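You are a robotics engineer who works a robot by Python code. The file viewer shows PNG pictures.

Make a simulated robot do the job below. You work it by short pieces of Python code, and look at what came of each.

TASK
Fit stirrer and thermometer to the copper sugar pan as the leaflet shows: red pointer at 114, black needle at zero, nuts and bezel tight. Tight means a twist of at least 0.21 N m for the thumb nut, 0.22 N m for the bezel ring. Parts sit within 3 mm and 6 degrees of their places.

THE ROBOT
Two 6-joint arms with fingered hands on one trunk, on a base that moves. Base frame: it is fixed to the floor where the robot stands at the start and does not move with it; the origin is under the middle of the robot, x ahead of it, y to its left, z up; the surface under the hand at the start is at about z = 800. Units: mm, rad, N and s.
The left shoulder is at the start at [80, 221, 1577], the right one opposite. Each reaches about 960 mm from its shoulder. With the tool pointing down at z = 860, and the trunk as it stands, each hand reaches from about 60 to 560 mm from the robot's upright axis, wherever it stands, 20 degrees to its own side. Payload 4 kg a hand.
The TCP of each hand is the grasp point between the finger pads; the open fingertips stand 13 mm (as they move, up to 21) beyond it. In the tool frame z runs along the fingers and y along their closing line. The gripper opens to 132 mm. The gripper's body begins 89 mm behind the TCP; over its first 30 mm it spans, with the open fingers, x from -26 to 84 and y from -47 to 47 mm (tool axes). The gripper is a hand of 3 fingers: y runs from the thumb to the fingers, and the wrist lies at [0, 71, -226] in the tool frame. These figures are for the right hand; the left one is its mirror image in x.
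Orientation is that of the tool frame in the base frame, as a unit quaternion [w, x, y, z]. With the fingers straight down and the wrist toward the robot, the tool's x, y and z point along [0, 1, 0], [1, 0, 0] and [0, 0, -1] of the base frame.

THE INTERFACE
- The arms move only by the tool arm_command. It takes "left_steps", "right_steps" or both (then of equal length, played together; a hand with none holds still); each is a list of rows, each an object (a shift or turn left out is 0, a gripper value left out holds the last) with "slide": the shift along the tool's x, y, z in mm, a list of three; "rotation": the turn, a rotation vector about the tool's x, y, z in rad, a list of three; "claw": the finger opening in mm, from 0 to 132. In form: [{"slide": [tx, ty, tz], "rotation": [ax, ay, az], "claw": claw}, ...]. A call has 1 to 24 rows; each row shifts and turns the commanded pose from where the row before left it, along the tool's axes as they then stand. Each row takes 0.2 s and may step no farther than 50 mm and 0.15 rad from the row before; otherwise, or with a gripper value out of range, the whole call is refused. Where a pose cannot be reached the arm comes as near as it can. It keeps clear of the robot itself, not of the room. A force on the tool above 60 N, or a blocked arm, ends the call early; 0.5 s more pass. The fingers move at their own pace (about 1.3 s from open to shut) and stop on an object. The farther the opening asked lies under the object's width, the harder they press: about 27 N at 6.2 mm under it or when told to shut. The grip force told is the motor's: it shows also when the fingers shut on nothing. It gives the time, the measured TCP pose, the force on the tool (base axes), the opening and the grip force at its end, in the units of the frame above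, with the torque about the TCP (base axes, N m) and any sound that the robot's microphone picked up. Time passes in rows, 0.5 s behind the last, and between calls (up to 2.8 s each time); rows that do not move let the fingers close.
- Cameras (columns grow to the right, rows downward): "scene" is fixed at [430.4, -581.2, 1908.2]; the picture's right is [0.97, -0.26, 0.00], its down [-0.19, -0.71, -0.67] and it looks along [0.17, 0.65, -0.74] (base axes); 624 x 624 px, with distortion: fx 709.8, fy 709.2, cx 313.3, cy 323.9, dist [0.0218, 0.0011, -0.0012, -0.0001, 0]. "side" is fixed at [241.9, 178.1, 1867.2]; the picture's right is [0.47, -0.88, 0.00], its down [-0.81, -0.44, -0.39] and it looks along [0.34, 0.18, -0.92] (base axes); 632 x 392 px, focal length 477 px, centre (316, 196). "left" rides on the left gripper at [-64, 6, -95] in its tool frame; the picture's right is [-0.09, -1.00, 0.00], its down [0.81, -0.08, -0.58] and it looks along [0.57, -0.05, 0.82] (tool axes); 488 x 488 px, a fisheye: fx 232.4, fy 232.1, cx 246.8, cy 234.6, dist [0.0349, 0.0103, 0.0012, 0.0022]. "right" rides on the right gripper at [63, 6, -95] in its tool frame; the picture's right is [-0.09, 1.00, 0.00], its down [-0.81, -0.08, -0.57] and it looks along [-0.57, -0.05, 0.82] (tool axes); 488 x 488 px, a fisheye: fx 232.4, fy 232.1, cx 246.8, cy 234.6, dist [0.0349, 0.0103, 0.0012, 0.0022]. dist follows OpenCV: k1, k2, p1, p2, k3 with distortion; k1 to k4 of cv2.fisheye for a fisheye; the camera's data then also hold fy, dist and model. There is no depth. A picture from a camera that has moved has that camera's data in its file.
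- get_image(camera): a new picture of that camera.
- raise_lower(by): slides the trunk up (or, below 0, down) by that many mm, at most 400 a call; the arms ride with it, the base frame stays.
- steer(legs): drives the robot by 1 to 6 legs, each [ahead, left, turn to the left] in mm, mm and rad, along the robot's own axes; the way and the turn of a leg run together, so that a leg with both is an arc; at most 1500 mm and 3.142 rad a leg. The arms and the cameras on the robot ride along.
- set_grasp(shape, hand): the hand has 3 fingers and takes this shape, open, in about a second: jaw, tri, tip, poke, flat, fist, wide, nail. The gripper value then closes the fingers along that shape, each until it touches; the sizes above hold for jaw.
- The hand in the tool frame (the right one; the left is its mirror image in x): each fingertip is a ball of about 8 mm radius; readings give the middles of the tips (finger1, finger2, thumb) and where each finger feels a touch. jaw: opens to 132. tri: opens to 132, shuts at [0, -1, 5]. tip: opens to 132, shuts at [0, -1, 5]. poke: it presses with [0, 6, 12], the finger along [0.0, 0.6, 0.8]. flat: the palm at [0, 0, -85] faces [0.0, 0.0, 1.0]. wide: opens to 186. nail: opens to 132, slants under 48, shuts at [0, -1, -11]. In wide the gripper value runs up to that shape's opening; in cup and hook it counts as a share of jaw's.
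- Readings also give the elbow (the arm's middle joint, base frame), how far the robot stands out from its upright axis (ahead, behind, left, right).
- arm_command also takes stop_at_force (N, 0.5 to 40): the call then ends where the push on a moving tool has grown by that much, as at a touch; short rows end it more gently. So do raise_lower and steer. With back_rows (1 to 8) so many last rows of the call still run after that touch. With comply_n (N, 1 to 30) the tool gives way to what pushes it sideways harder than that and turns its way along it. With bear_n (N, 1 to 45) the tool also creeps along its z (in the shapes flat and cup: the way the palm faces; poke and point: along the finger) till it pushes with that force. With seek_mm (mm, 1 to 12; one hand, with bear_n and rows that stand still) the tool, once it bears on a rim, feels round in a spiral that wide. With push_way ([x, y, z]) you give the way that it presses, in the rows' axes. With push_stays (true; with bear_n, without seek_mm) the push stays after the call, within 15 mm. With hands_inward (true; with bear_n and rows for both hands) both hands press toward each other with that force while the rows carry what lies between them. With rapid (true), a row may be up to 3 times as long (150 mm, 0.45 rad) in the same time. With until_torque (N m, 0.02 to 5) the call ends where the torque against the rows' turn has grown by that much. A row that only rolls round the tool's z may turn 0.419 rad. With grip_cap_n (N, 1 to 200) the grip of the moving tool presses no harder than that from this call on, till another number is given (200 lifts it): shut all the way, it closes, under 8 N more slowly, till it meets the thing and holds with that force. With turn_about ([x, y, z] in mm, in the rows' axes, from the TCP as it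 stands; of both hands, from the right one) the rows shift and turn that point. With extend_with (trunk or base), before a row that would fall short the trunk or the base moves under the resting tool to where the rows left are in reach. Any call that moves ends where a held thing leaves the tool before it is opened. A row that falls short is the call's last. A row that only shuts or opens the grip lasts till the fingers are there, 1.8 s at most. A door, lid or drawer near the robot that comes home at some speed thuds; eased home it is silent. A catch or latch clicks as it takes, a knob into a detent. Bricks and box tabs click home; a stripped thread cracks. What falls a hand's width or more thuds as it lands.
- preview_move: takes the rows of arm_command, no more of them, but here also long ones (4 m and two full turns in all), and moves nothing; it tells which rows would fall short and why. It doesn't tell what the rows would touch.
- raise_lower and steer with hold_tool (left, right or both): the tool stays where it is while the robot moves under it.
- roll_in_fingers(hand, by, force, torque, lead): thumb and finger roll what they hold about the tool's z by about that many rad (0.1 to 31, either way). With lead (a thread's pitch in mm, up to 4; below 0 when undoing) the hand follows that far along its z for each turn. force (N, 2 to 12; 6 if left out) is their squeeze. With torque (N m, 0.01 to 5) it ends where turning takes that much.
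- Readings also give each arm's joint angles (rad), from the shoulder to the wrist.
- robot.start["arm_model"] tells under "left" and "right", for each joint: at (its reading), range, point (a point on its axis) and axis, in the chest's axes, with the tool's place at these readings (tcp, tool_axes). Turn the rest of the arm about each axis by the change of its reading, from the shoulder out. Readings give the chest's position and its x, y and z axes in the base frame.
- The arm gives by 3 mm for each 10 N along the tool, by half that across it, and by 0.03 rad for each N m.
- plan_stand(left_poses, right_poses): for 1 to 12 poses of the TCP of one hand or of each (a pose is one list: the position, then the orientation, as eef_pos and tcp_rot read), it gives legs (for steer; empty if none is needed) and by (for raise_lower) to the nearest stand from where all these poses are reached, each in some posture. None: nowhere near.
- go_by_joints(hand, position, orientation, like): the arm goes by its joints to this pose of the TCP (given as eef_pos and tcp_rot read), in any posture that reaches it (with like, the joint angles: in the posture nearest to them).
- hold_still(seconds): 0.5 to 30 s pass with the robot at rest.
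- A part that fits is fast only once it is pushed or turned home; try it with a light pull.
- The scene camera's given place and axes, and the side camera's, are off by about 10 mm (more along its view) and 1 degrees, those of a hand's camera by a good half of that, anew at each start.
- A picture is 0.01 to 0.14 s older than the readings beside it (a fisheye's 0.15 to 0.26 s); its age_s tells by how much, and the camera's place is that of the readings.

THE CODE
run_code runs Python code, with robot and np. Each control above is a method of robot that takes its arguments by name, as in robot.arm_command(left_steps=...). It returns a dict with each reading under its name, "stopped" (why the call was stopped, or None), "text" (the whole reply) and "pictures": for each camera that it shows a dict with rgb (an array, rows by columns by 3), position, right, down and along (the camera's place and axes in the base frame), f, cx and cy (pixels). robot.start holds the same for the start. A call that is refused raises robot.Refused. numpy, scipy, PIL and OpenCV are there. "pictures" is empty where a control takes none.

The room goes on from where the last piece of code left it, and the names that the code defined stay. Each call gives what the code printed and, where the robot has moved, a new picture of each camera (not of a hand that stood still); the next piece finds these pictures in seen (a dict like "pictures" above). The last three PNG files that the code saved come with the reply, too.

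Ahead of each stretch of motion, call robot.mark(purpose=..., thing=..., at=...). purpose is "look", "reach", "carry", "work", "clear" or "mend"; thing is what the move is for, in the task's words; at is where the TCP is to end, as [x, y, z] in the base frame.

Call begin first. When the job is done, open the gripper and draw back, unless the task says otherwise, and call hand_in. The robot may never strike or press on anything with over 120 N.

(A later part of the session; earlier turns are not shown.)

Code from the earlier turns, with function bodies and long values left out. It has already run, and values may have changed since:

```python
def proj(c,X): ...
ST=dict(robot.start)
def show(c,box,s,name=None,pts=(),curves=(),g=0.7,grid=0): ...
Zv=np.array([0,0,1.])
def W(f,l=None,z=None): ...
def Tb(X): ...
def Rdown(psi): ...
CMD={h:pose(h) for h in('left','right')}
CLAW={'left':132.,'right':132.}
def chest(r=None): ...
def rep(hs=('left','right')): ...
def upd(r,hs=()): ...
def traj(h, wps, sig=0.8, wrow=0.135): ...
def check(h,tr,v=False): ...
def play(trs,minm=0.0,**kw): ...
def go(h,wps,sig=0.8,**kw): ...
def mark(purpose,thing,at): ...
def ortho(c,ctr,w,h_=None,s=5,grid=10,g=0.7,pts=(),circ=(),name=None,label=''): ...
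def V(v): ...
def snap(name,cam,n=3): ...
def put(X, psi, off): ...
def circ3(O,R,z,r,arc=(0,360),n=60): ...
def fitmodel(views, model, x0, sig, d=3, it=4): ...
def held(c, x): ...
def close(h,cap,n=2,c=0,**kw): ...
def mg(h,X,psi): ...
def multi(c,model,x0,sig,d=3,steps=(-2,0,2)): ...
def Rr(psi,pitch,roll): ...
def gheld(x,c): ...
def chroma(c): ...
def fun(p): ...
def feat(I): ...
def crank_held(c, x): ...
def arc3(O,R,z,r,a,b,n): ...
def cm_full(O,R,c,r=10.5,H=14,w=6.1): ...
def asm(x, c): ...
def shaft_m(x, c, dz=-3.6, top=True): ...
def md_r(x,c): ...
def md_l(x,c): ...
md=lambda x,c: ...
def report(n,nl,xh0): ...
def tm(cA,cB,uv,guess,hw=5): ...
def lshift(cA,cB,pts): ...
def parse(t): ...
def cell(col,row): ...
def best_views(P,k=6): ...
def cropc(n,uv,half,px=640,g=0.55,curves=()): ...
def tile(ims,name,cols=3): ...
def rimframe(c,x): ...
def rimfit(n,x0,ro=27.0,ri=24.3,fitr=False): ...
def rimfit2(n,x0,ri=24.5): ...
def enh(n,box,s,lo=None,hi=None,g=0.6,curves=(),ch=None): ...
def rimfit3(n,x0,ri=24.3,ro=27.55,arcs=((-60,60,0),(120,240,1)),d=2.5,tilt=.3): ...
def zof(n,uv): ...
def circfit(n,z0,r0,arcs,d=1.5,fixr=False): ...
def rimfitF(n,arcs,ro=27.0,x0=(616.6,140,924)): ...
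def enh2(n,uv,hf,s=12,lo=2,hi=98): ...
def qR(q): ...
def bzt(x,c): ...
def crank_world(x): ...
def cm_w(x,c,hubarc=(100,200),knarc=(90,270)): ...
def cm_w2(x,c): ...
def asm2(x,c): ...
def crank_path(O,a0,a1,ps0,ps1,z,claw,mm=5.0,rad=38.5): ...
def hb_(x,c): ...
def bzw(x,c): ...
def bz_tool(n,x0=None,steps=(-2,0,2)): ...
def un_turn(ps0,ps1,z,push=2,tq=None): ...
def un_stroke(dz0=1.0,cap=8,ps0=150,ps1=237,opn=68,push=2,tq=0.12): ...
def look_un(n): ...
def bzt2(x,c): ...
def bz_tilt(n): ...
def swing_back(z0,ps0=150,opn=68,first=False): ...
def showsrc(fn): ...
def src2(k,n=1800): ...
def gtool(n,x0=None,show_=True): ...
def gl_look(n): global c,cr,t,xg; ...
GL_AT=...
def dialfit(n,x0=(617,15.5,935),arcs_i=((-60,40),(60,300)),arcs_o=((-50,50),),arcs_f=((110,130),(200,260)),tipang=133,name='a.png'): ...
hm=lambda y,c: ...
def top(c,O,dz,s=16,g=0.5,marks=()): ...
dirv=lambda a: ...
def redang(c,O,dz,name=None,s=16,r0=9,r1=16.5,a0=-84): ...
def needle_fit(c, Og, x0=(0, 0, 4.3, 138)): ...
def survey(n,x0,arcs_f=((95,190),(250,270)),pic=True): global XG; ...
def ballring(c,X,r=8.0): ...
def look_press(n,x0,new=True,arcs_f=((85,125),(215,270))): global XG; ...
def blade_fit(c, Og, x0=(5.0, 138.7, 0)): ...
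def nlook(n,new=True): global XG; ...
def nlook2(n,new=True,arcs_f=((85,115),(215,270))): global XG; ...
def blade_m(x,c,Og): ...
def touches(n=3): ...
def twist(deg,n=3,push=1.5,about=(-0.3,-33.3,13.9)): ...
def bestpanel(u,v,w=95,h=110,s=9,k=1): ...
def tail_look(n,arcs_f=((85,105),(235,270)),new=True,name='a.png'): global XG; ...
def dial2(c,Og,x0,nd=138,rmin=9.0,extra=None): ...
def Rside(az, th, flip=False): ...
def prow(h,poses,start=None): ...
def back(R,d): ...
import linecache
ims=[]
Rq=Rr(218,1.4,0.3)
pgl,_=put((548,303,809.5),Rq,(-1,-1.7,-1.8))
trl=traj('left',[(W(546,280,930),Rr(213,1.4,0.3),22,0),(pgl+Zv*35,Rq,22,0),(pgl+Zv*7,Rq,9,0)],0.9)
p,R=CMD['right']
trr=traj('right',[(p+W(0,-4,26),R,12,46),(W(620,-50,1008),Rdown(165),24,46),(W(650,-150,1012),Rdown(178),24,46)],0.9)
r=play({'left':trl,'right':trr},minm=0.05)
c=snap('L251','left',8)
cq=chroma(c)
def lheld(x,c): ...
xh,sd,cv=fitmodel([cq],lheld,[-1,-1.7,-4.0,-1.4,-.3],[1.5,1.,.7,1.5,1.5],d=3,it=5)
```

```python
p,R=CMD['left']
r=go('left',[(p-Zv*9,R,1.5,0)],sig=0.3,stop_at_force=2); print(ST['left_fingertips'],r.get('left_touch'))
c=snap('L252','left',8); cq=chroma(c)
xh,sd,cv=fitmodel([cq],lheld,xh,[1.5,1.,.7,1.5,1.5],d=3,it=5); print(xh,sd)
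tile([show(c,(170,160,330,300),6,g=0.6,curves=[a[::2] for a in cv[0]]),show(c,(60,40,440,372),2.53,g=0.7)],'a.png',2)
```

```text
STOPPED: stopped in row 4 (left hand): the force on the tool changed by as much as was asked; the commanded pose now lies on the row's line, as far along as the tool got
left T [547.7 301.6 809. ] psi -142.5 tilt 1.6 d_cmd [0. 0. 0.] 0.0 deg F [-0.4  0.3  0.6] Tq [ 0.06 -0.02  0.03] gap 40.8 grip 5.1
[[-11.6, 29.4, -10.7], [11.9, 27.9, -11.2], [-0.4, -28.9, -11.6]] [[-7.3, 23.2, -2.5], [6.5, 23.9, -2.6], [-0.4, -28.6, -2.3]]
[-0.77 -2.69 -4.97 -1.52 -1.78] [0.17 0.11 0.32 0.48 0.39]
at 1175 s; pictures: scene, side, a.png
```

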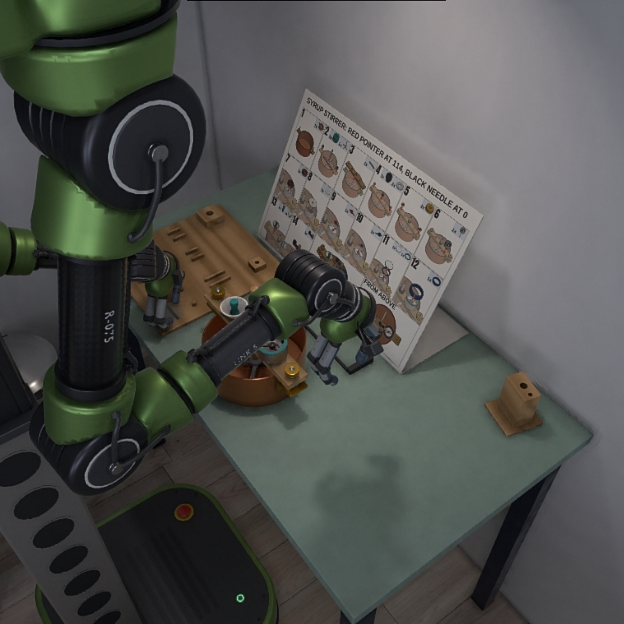

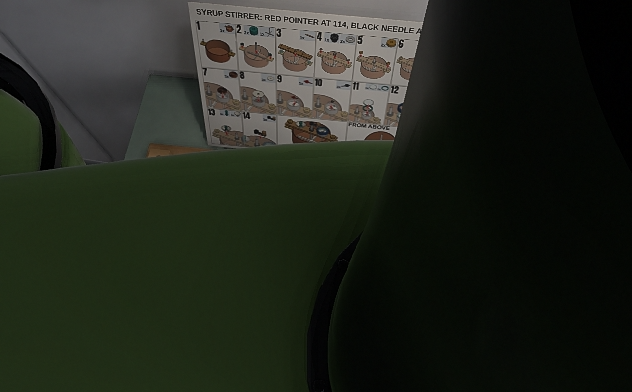

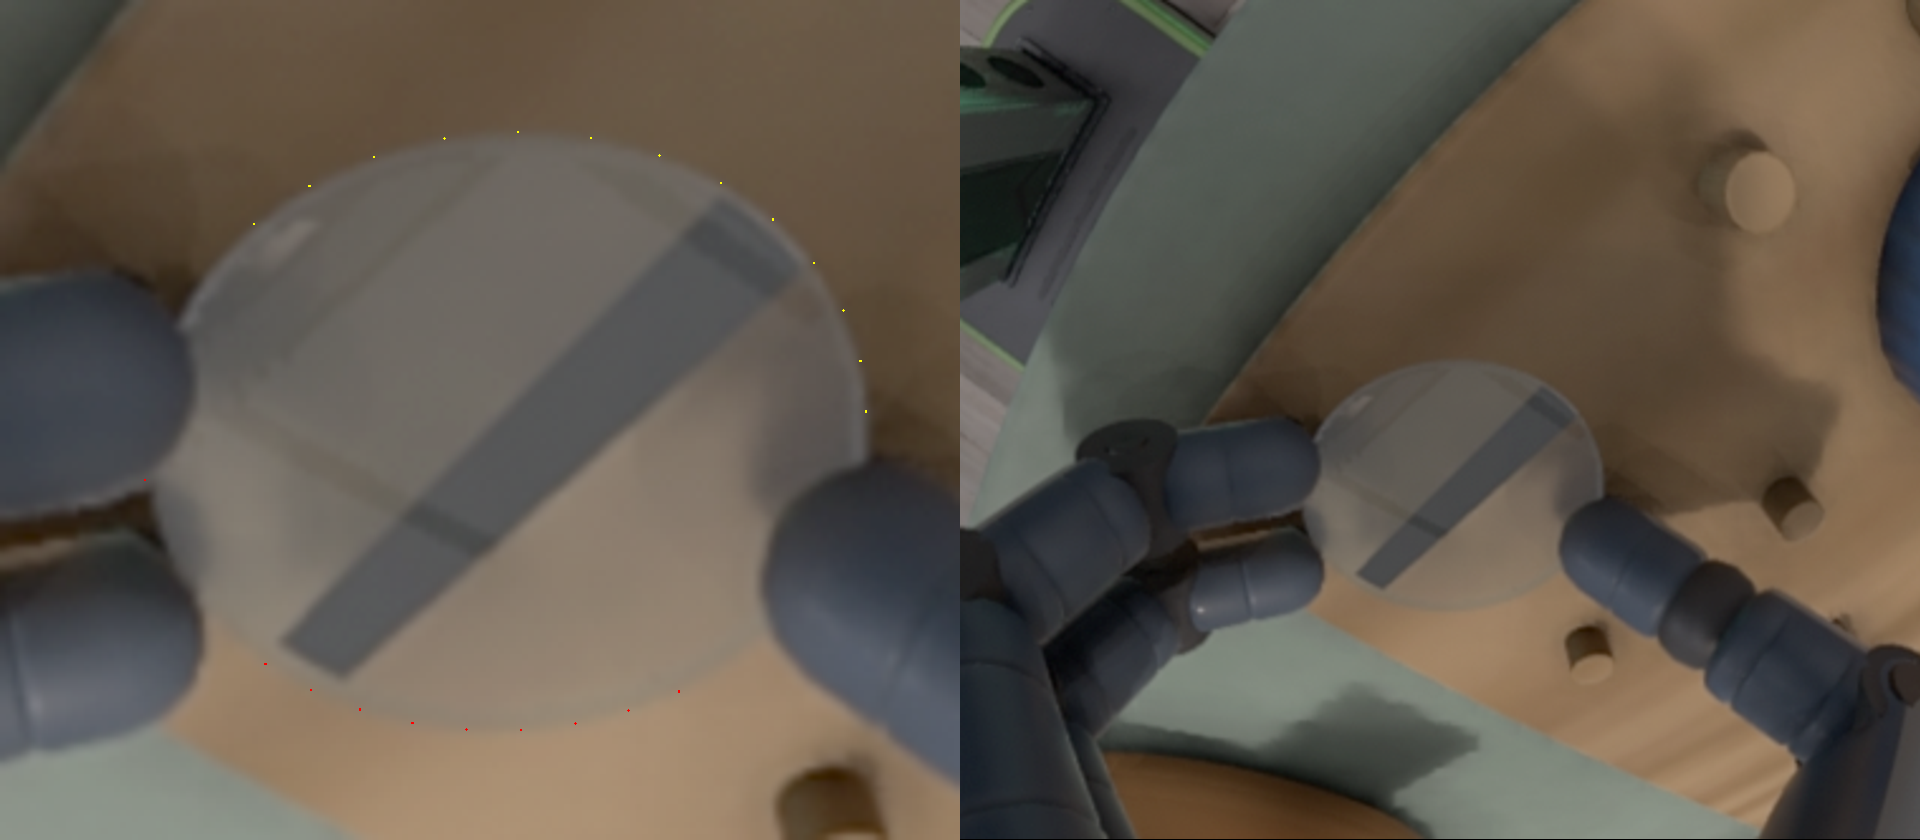

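```python
GL2_AT=(CMD['left'][0].copy(),CMD['left'][1].copy())
r=upd(robot.arm_command(left_steps=[{'claw':48}])); CLAW['left']=48; print(r.get('left_touch'))
p,R=CMD['left']; pG,RG=GL_AT
wps=[(p+Zv*12,R,6,48),(W(545,285,900),Rr(215,1.4,.3),28,48),(W(555,215,985),Rr(208,1.4,.3),34,48),(W(592,90,1004),Rr(198,1.4,.3),34,48),(pG+W(-2,2,52),RG,26,48),(pG+Zv*22,RG,14,48),(pG+Zv*5,RG,6,48)]
tr=traj('left',wps,0.9); print(len(tr),check('left',tr))
mark('mend','teal gasket ring',pG)
r=play({'left':tr},minm=0.05); print(ST['left_fingertips'],r.get('left_touch'))
xg=np.array([618.,16.,935.]); t=gl_look(253)
```

```text
None
23 0.4277118672510567
left T [618.6  15.1 941.7] psi -169.8 tilt 1.8 d_cmd [ 0.6 -0.   0.4] 0.4 deg F [-0.3 -0.2 -0.6] Tq [0.01 0.04 0.02] gap 48.2 grip 0.0
[[-12.0, 31.4, -11.1], [11.2, 32.3, -10.7], [0.3, -32.6, -11.9]] None
L253 gasket top [617.91  17.72 932.83] [0.08 0.09 0.17] tool [-2.62 -0.17  8.49]
at 1181 s; pictures: scene, left, side, a.png
```

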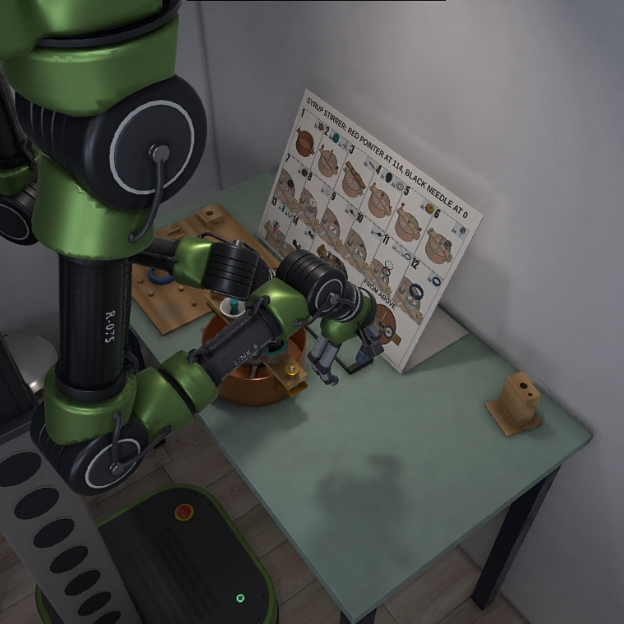

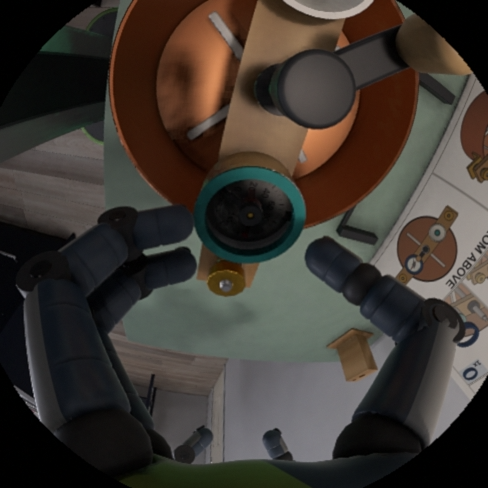

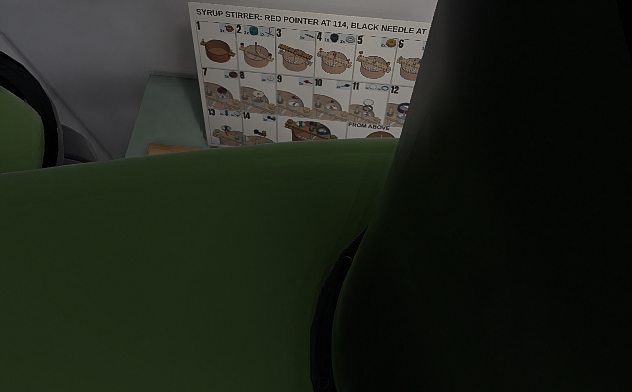

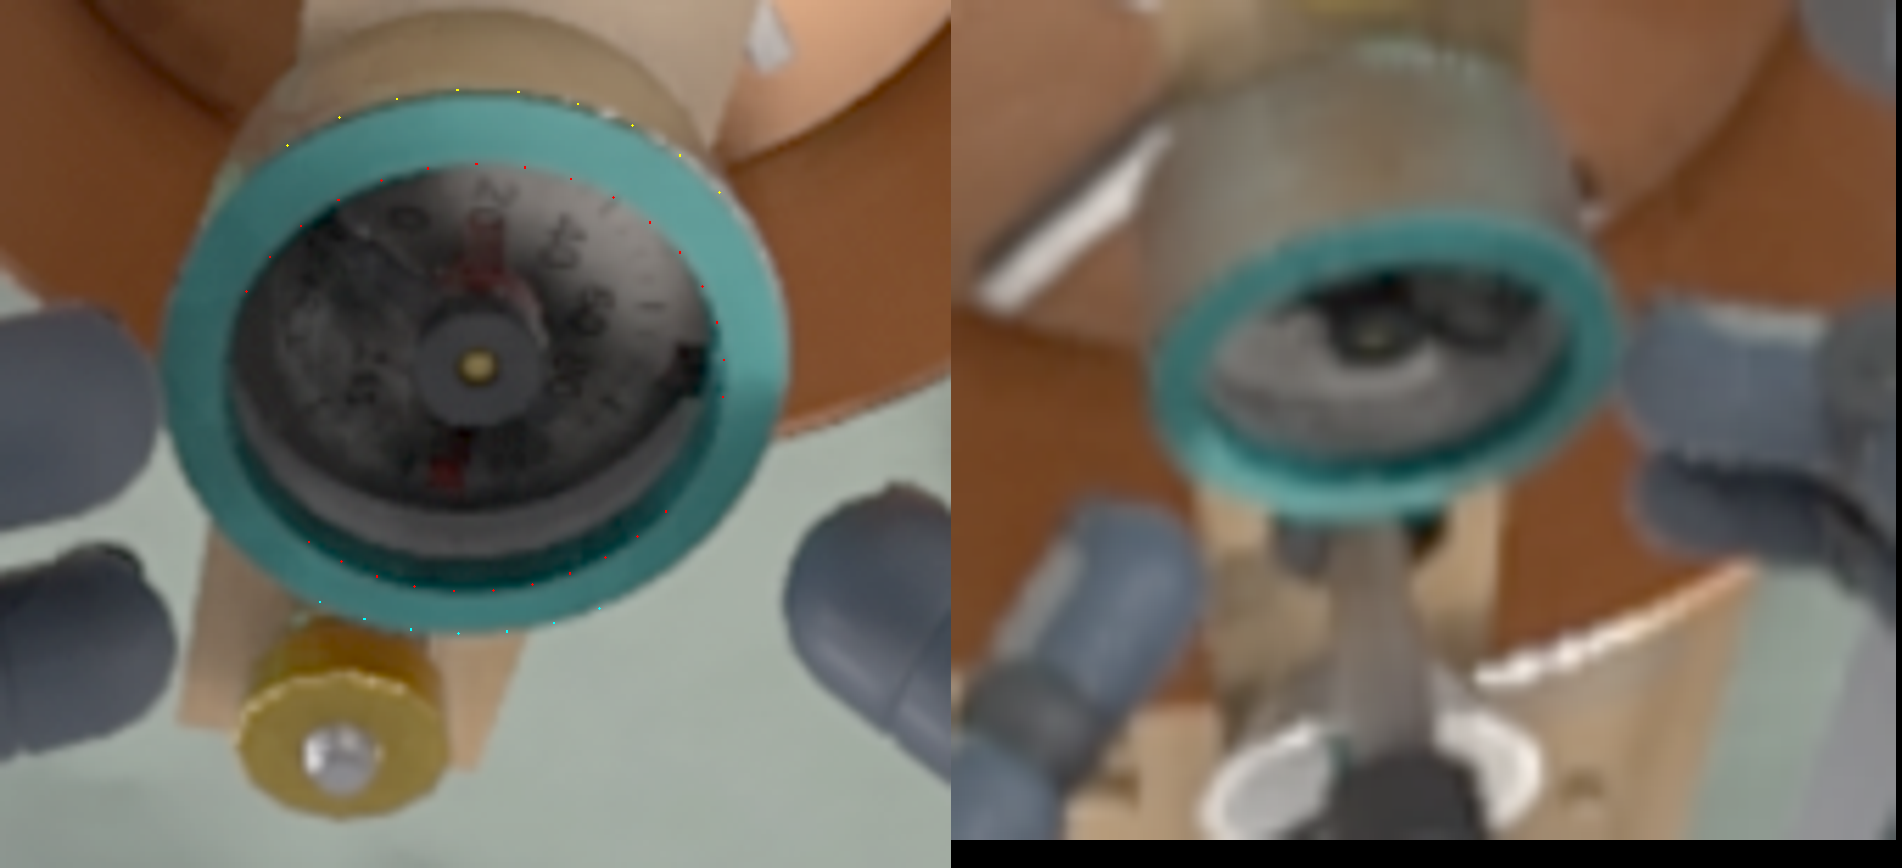

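```python
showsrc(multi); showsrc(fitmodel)
for z in (931,933,935,937,939):
    gtool('L253',np.array([618.,16.,z]))
for n in ('L219','L220','L221'):
    print(Tb(V(n)['tool'][0]).round(1),Tb(V(n)['read'][0]).round(1)); gtool(n,np.array([619.,16.5,937.]))
```

```text
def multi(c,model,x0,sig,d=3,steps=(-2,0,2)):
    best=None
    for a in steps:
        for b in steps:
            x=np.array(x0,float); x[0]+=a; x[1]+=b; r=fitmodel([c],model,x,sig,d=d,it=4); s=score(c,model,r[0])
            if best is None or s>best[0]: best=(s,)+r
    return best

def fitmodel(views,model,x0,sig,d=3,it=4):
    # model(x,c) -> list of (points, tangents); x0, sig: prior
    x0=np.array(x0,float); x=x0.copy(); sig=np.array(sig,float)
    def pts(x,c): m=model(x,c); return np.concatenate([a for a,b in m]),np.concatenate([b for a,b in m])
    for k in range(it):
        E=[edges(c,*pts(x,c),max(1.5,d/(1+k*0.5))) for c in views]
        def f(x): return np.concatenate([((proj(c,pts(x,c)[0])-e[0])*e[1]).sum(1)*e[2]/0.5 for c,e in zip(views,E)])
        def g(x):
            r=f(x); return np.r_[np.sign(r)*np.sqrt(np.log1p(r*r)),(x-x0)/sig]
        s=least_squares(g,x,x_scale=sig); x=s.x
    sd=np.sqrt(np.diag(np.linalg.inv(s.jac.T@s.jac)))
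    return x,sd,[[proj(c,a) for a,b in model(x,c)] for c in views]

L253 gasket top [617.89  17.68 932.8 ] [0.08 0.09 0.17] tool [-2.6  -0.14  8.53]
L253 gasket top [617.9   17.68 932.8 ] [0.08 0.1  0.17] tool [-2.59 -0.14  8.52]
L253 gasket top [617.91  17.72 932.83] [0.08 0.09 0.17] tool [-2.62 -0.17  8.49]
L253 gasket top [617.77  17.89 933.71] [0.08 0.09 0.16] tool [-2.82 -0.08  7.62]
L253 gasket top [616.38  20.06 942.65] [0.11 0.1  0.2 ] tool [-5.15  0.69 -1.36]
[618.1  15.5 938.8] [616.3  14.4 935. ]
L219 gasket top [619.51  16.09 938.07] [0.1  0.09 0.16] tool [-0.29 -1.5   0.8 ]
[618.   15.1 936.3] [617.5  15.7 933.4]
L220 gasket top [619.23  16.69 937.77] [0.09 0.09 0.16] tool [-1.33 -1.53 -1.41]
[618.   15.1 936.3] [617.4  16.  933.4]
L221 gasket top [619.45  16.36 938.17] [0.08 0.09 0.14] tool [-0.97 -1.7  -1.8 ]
at 1181 s; pictures: none, as the robot has not moved
```

```python
p,R=CMD['left']
p1=p+R@(t-np.array([-0.7,-1.75,-1.0]))
r=go('left',[(p1+Zv*3,R,3,48),(p1,R,2,48)],sig=0.4,stop_at_force=3); print(ST['left_fingertips'],r.get('left_touch'))
t=gl_look(254)
```

```text
left T [618.5  16.  932.9] psi -169.8 tilt 1.8 d_cmd [ 2.2 -0.8  1.1] 0.4 deg F [ 0.2  0.  -0.8] Tq [0.01 0.03 0.02] gap 48.2 grip 0.0
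[[-12.0, 31.4, -11.1], [11.2, 32.3, -10.7], [0.3, -32.6, -11.9]] None
L254 gasket top [617.87  16.96 932.77] [0.07 0.08 0.14] tool [ 0.04 -1.57 -0.93]
at 1182 s; pictures: scene, left, side, a.png
```

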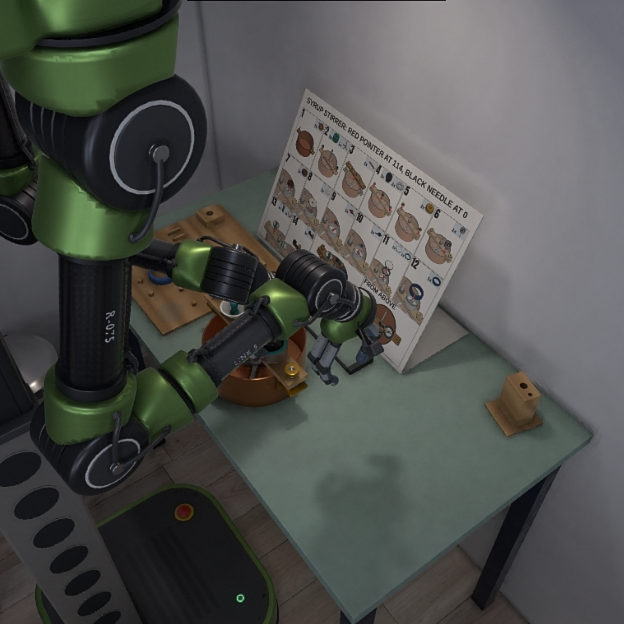

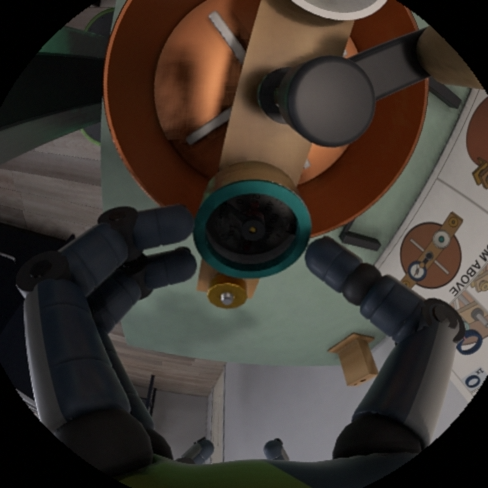

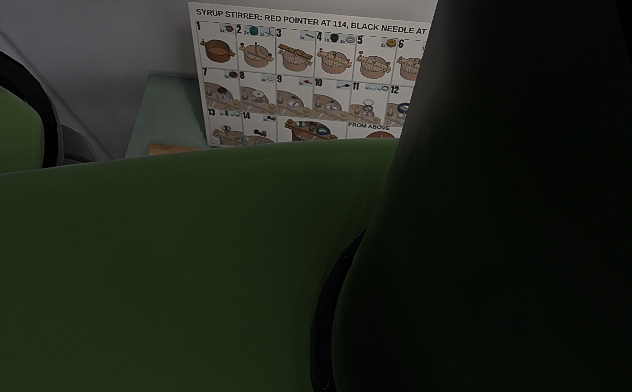

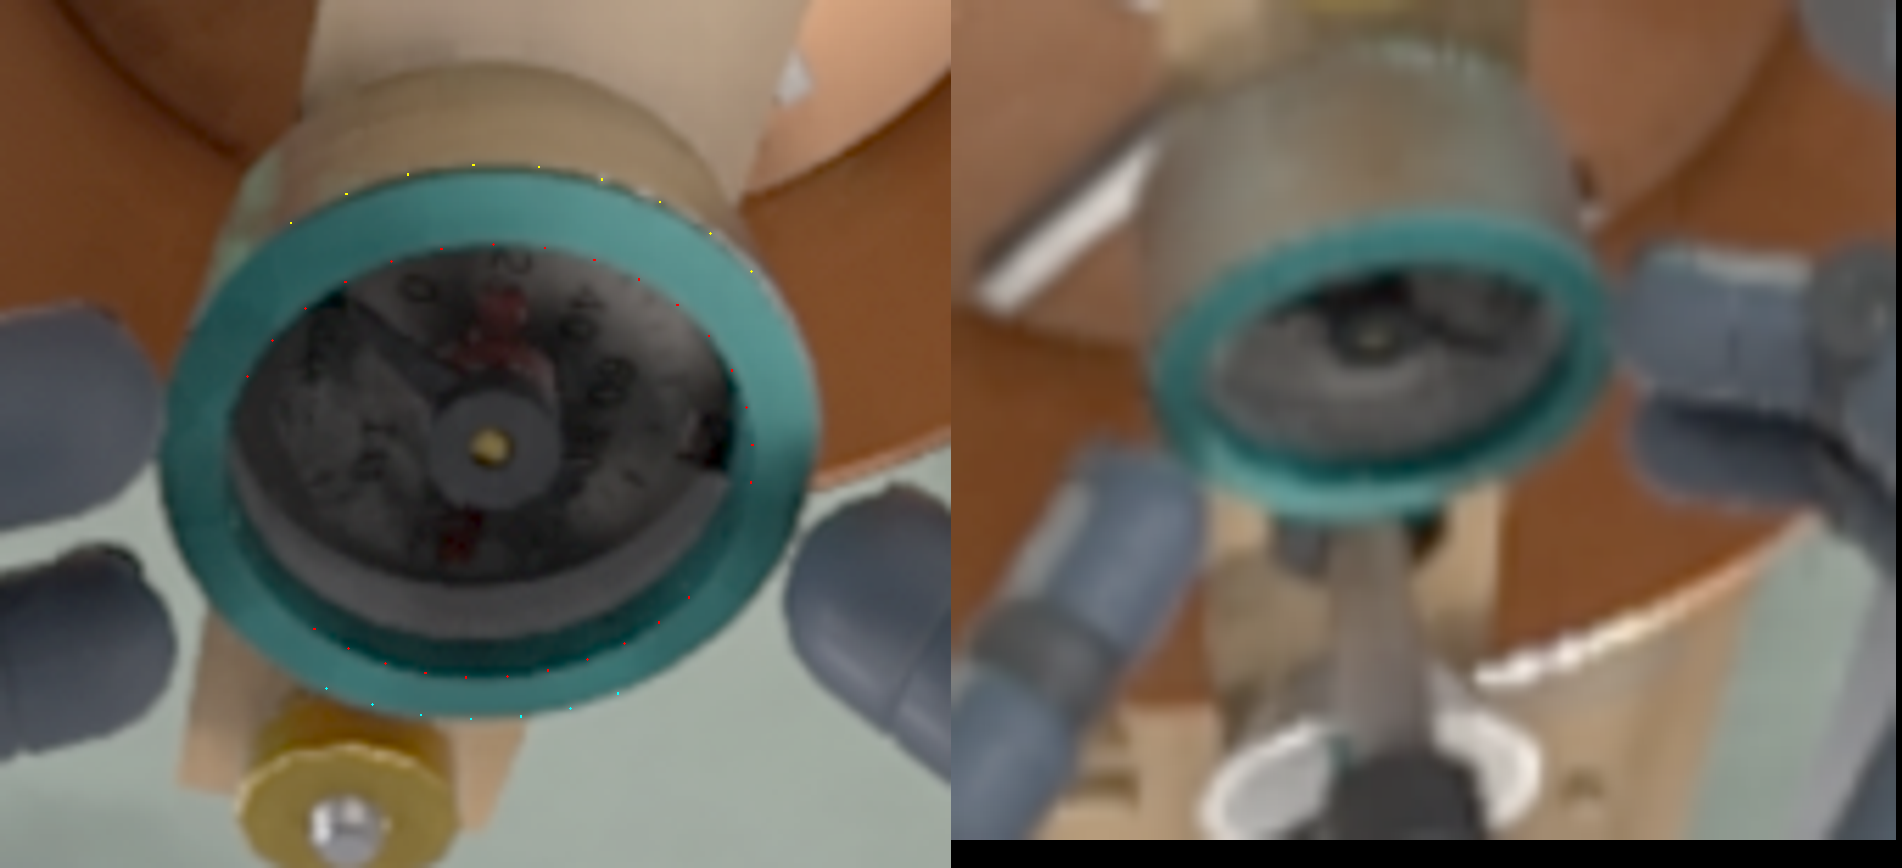

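```python
p,R=CMD['left']
r=go('left',[(p+R@np.array([0.3,0.1,3.0]),R,1.0,48)],sig=0.3,stop_at_force=2.5); print(ST['left_fingertips'],r.get('left_touch'))
t=gl_look(255)
if abs(t[2]+3.95)<0.5 and abs(t[0])<2 and abs(t[1]+1.7)<1.2 and r.get('left_touch') is None:
    r=close('left',5,n=1); t=gl_look(256)
```

```text
left T [617.8  16.4 928.8] psi -169.8 tilt 1.8 d_cmd [ 1.4 -0.1  0. ] 0.4 deg F [0.6 0.9 0.9] Tq [ 0.02 -0.01 -0.01] gap 48.2 grip 0.0
[[-12.0, 31.4, -11.1], [11.2, 32.3, -10.7], [0.3, -32.6, -11.9]] None
L255 gasket top [617.74  16.91 934.14] [0.07 0.08 0.13] tool [-0.23 -1.57 -5.31]
at 1183 s; pictures: scene, left, side, a.png
```

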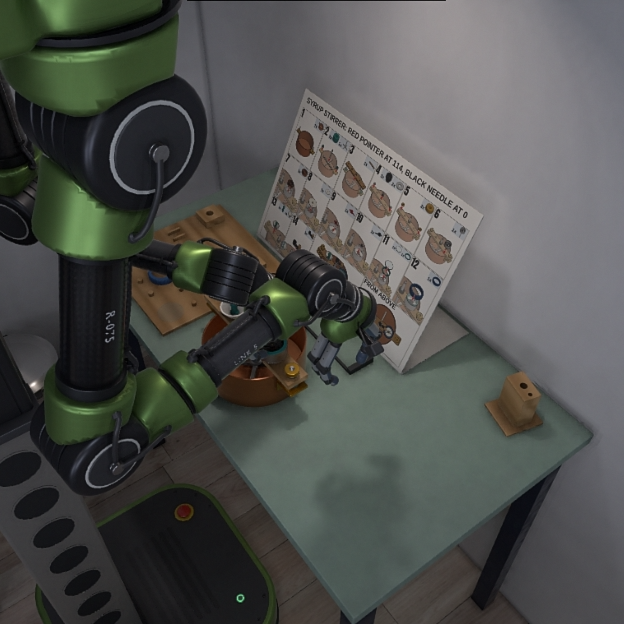

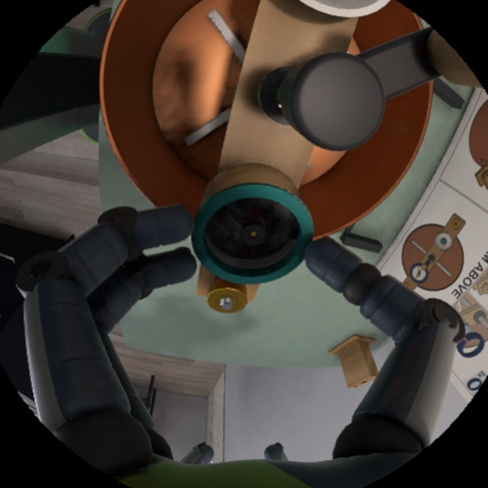

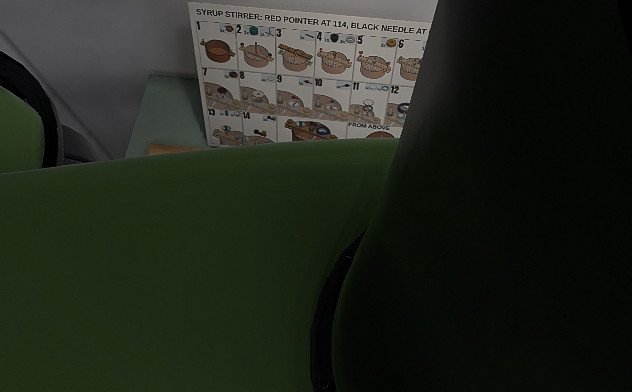

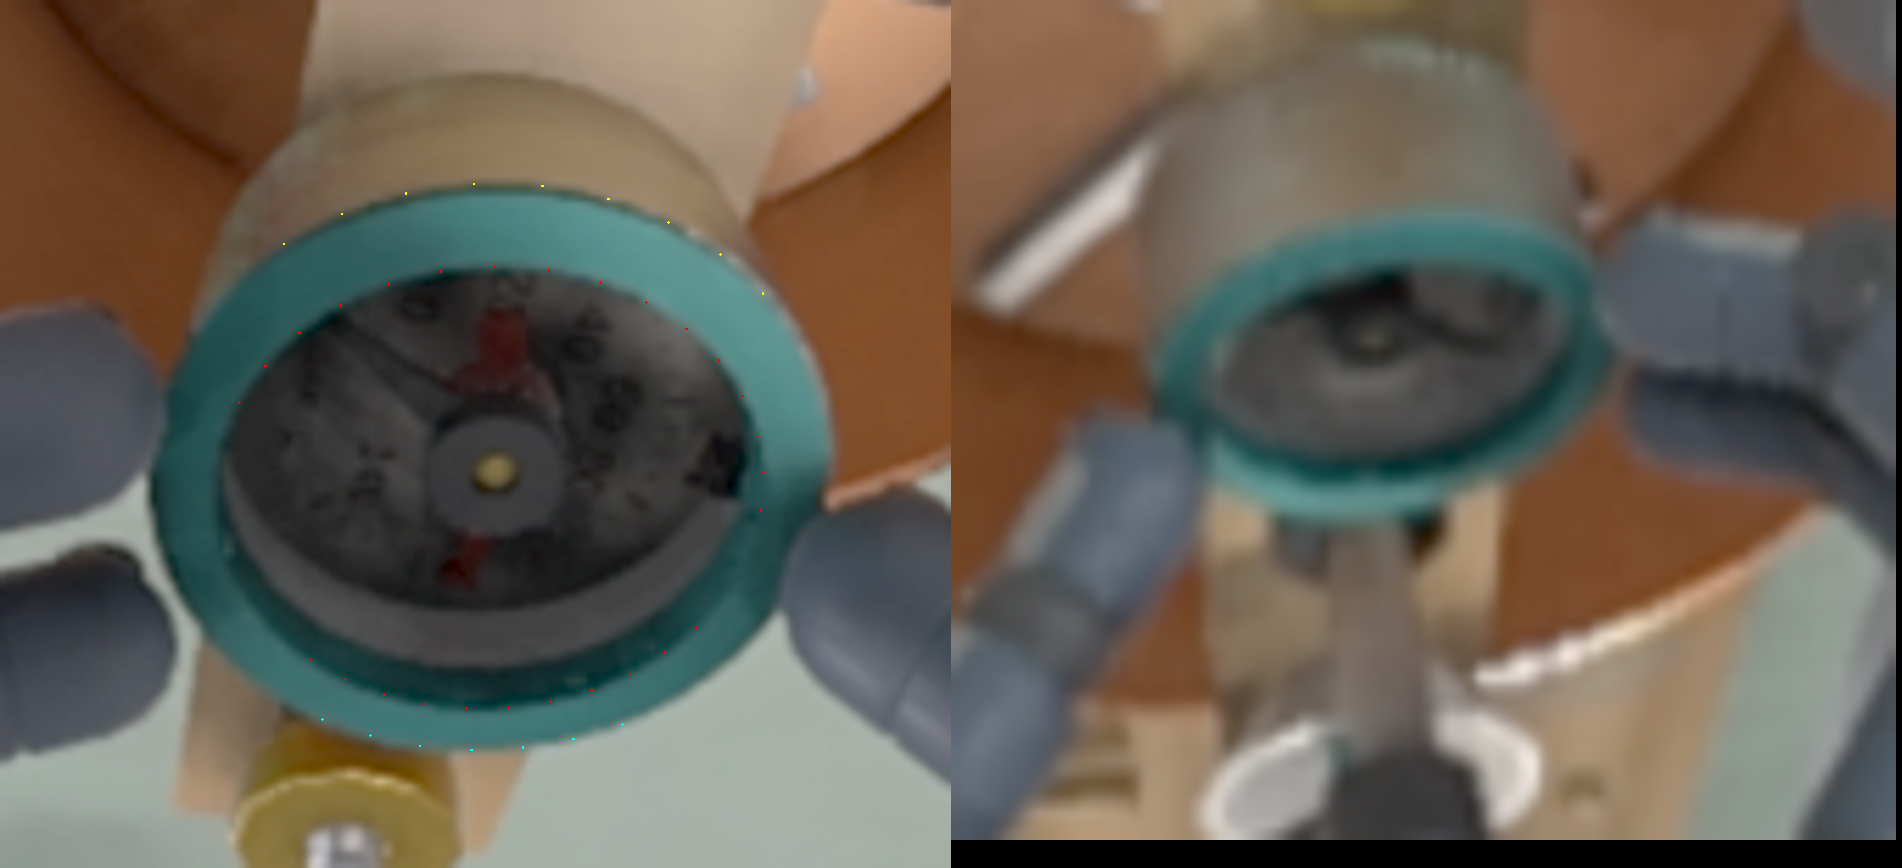

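```python
p,R=CMD['left']
r=go('left',[(p+Zv*1.3,R,0.7,48)],sig=0.3); print(ST['left_fingertips'],r.get('left_touch'))
t=gl_look(256)
if abs(t[2]+4.05)<0.55 and abs(t[0])<2 and abs(t[1]+1.7)<1.2 and r.get('left_touch') is None:
    r=close('left',5,n=1); t=gl_look(257)
```

```text
left T [617.6  17.1 931.3] psi -169.8 tilt 1.8 d_cmd [1.2 0.7 1.2] 0.4 deg F [ 0.6 -0.3  0.2] Tq [-0.01 -0.04  0.02] gap 48.2 grip 0.1
[[-12.0, 31.4, -11.1], [11.2, 32.3, -10.7], [0.3, -32.6, -11.9]] None
L256 gasket top [617.8   16.51 935.54] [0.07 0.08 0.13] tool [ 0.17 -1.56 -5.41]
at 1184 s; pictures: scene, side, a.png
```

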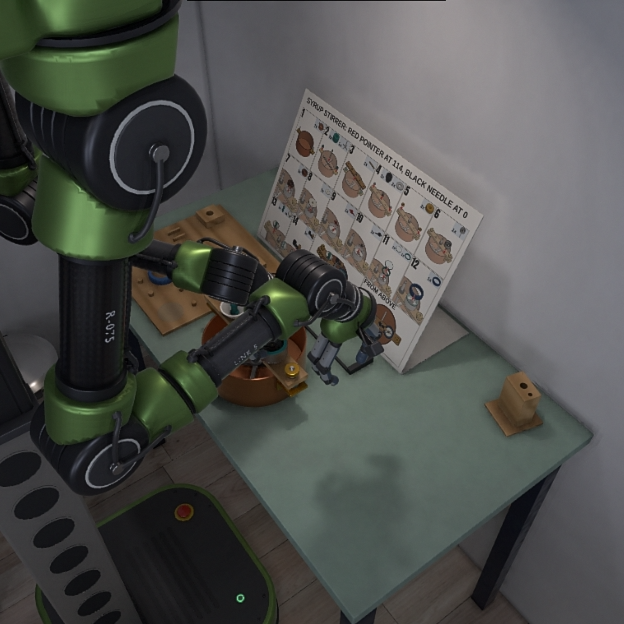

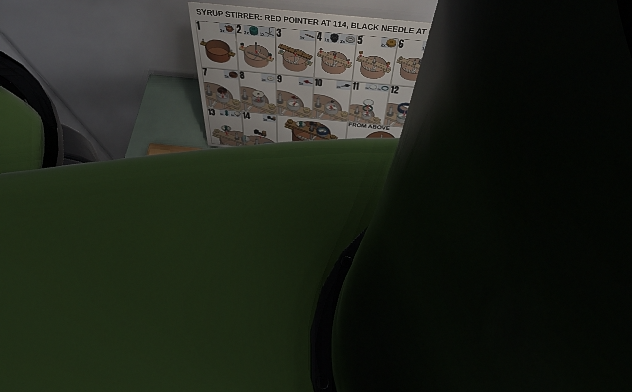

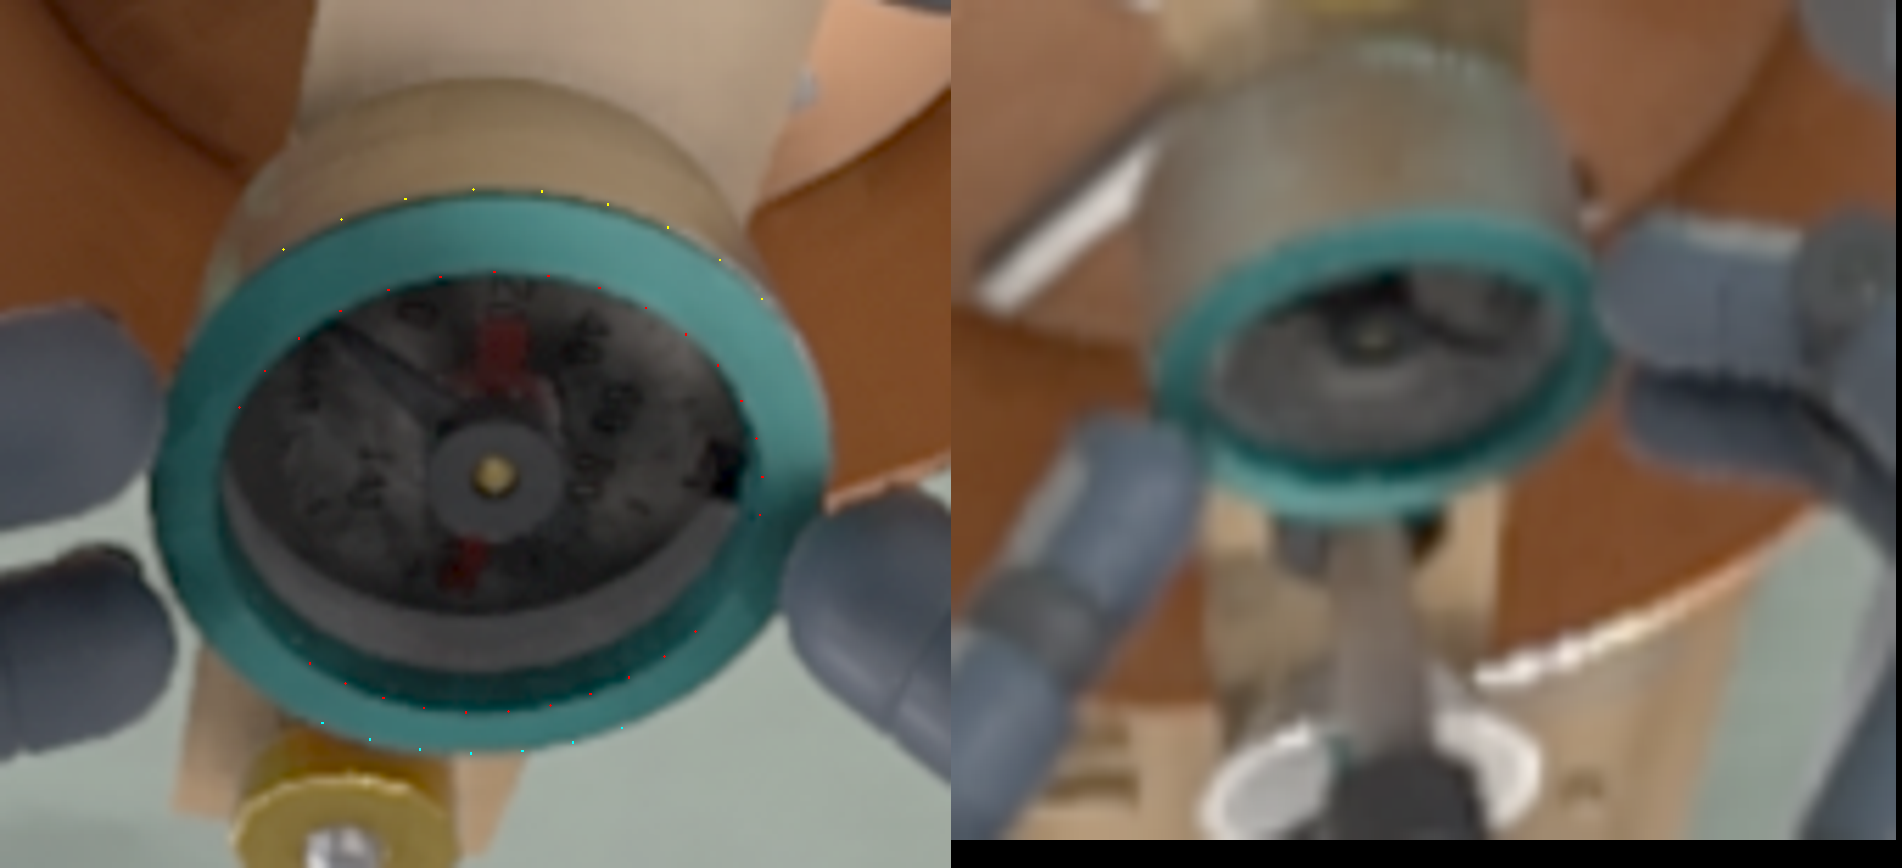

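```python
p,R=CMD['left']
r=go('left',[(p+Zv*1.2,R,0.7,48)],sig=0.3); print(ST['left_fingertips'],r.get('left_touch'))
t=gl_look(257)
if abs(t[2]+4.1)<0.65 and abs(t[0])<2 and abs(t[1]+1.7)<1.2 and r.get('left_touch') is None:
    r=close('left',5,n=1); t=gl_look(258)
```

```text
left T [617.7  15.3 930.3] psi -169.8 tilt 1.8 d_cmd [ 1.4 -1.1 -1. ] 0.4 deg F [-0.6 -0.9  0. ] Tq [0.01 0.01 0.02] gap 48.2 grip 0.0
[[-12.0, 31.4, -11.1], [11.2, 32.3, -10.7], [0.3, -32.6, -11.9]] None
L257 gasket top [617.57  17.49 935.4 ] [0.07 0.08 0.13] tool [-0.83 -1.48 -4.08]
left T [617.8  15.3 930.6] psi -169.8 tilt 1.8 d_cmd [ 1.4 -1.1 -0.7] 0.4 deg F [ 0.3 -1.2  0.6] Tq [-0.04  0.01 -0.01] gap 40.8 grip 4.6
[[-12.1, 28.7, -10.0], [11.7, 29.5, -10.2], [0.2, -30.9, -11.8]] [[-6.9, 25.1, -1.9], [6.5, 24.5, -2.5], [0.0, -29.7, -0.9]]
L258 gasket top [618.71  17.22 934.62] [0.07 0.08 0.14] tool [-0.37 -2.53 -3.27]
at 1186 s; pictures: scene, left, side, a.png
```

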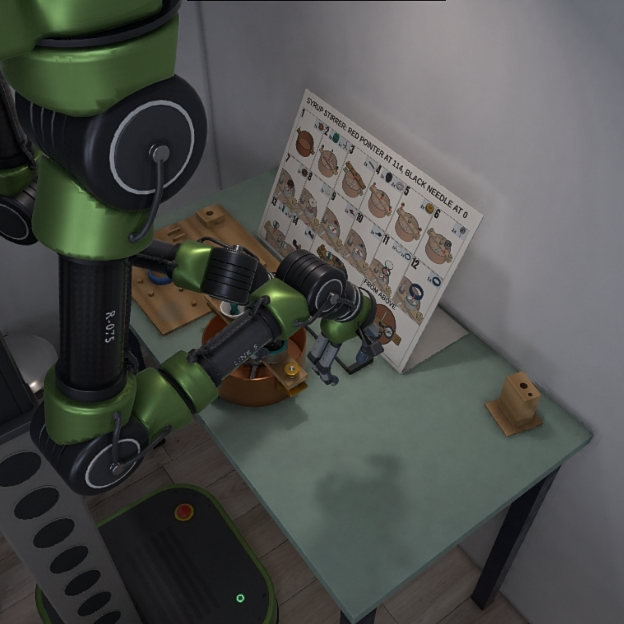

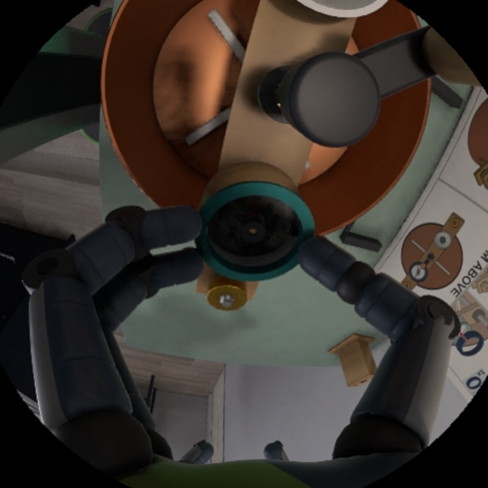

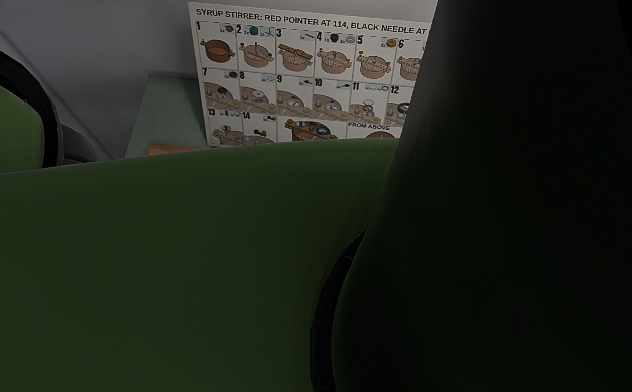

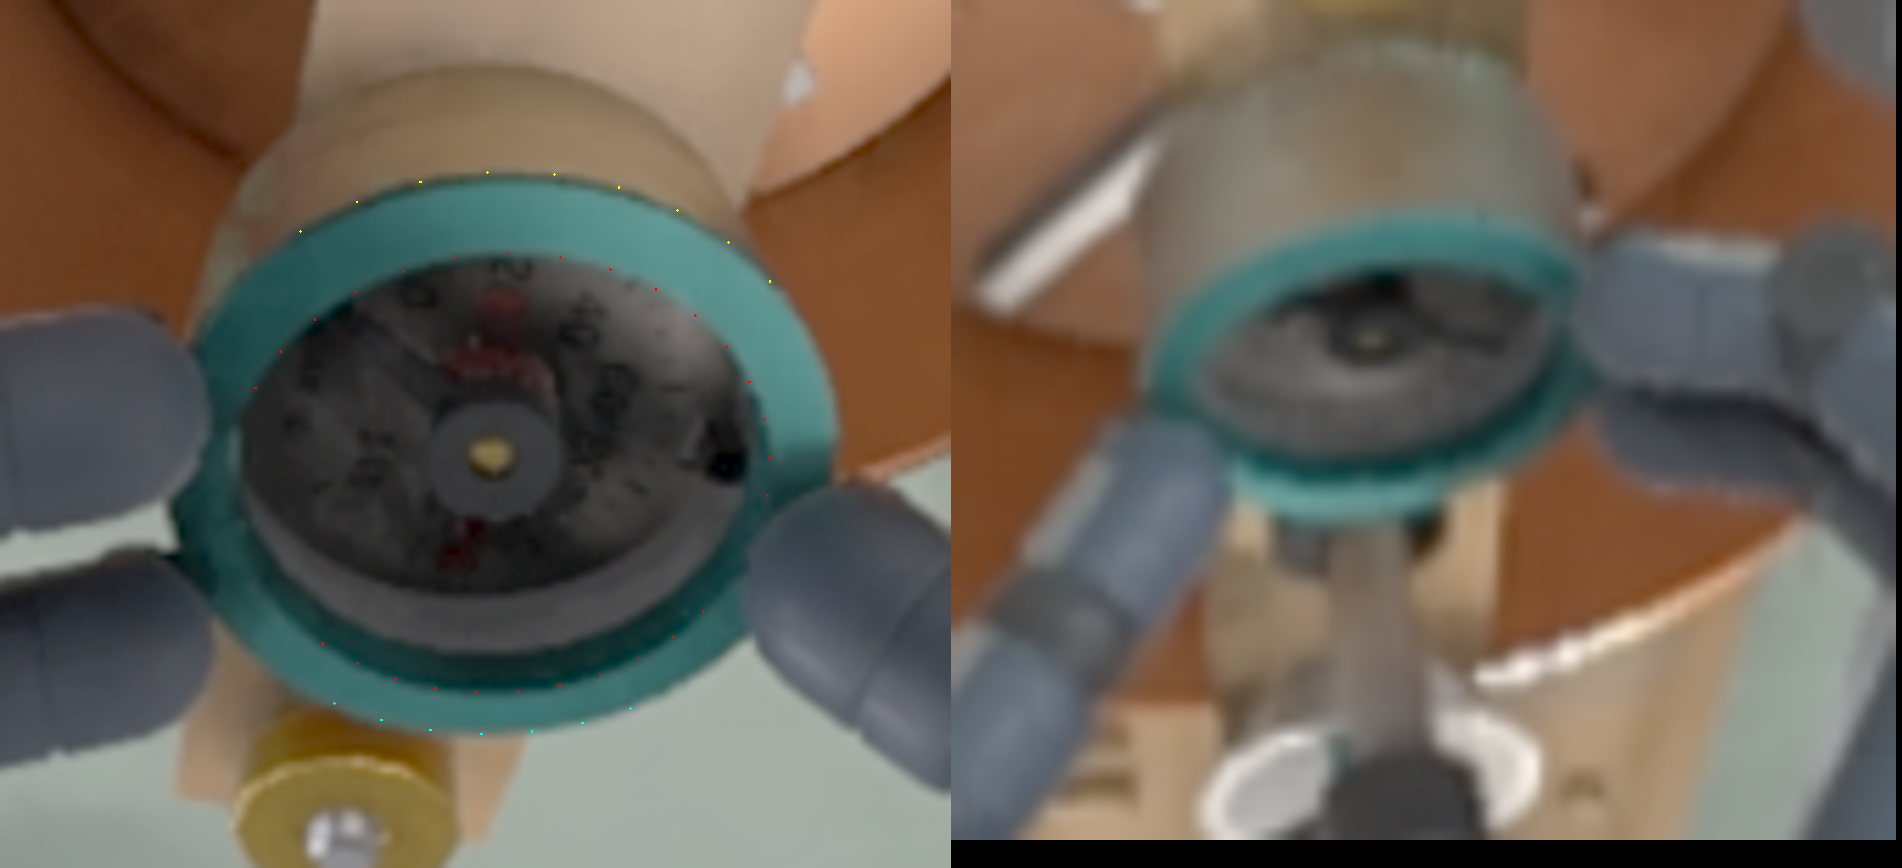

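```python
p,R=CMD['left']; GK_AT=(p.copy(),R.copy())
r=go('left',[(p+Zv*9,R,1.8,0)],sig=0.3); print(ST['left_fingertips'],r.get('left_touch'))
c=snap('L259','left',12); cr=snap('R_259','right',12); u,v=proj(cr,W([617,17,938])[None])[0]
xh,sd,cv=fitmodel([c],gheld,[-.4,-2.5,-3.3,-1.4,0],[1.5,1.5,1.5,4,4],d=3,it=5); print(xh,sd)
tile([show(c,(165,135,335,290),5.6,g=0.55,curves=[a[::2] for a in cv[0]]),show(cr,(u-42,v-38,u+48,v+42),10.5,g=0.6)],'a.png',2)
```

```text
left T [618.1  15.4 939.7] psi -169.8 tilt 1.8 d_cmd [ 1.7 -1.  -0.6] 0.4 deg F [ 0.2  0.3 -0.5] Tq [0.   0.01 0.01] gap 40.8 grip 4.7
[[-12.1, 28.7, -10.0], [11.7, 29.5, -10.2], [0.2, -30.9, -11.8]] [[-6.4, 25.4, -2.1], [7.2, 25.0, -2.2], [0.2, -29.9, -1.3]]
[-0.49 -2.48 -3.54 -1.69 -0.07] [0.15 0.06 0.26 0.32 0.33]
at 1187 s; pictures: scene, left, side, a.png
```

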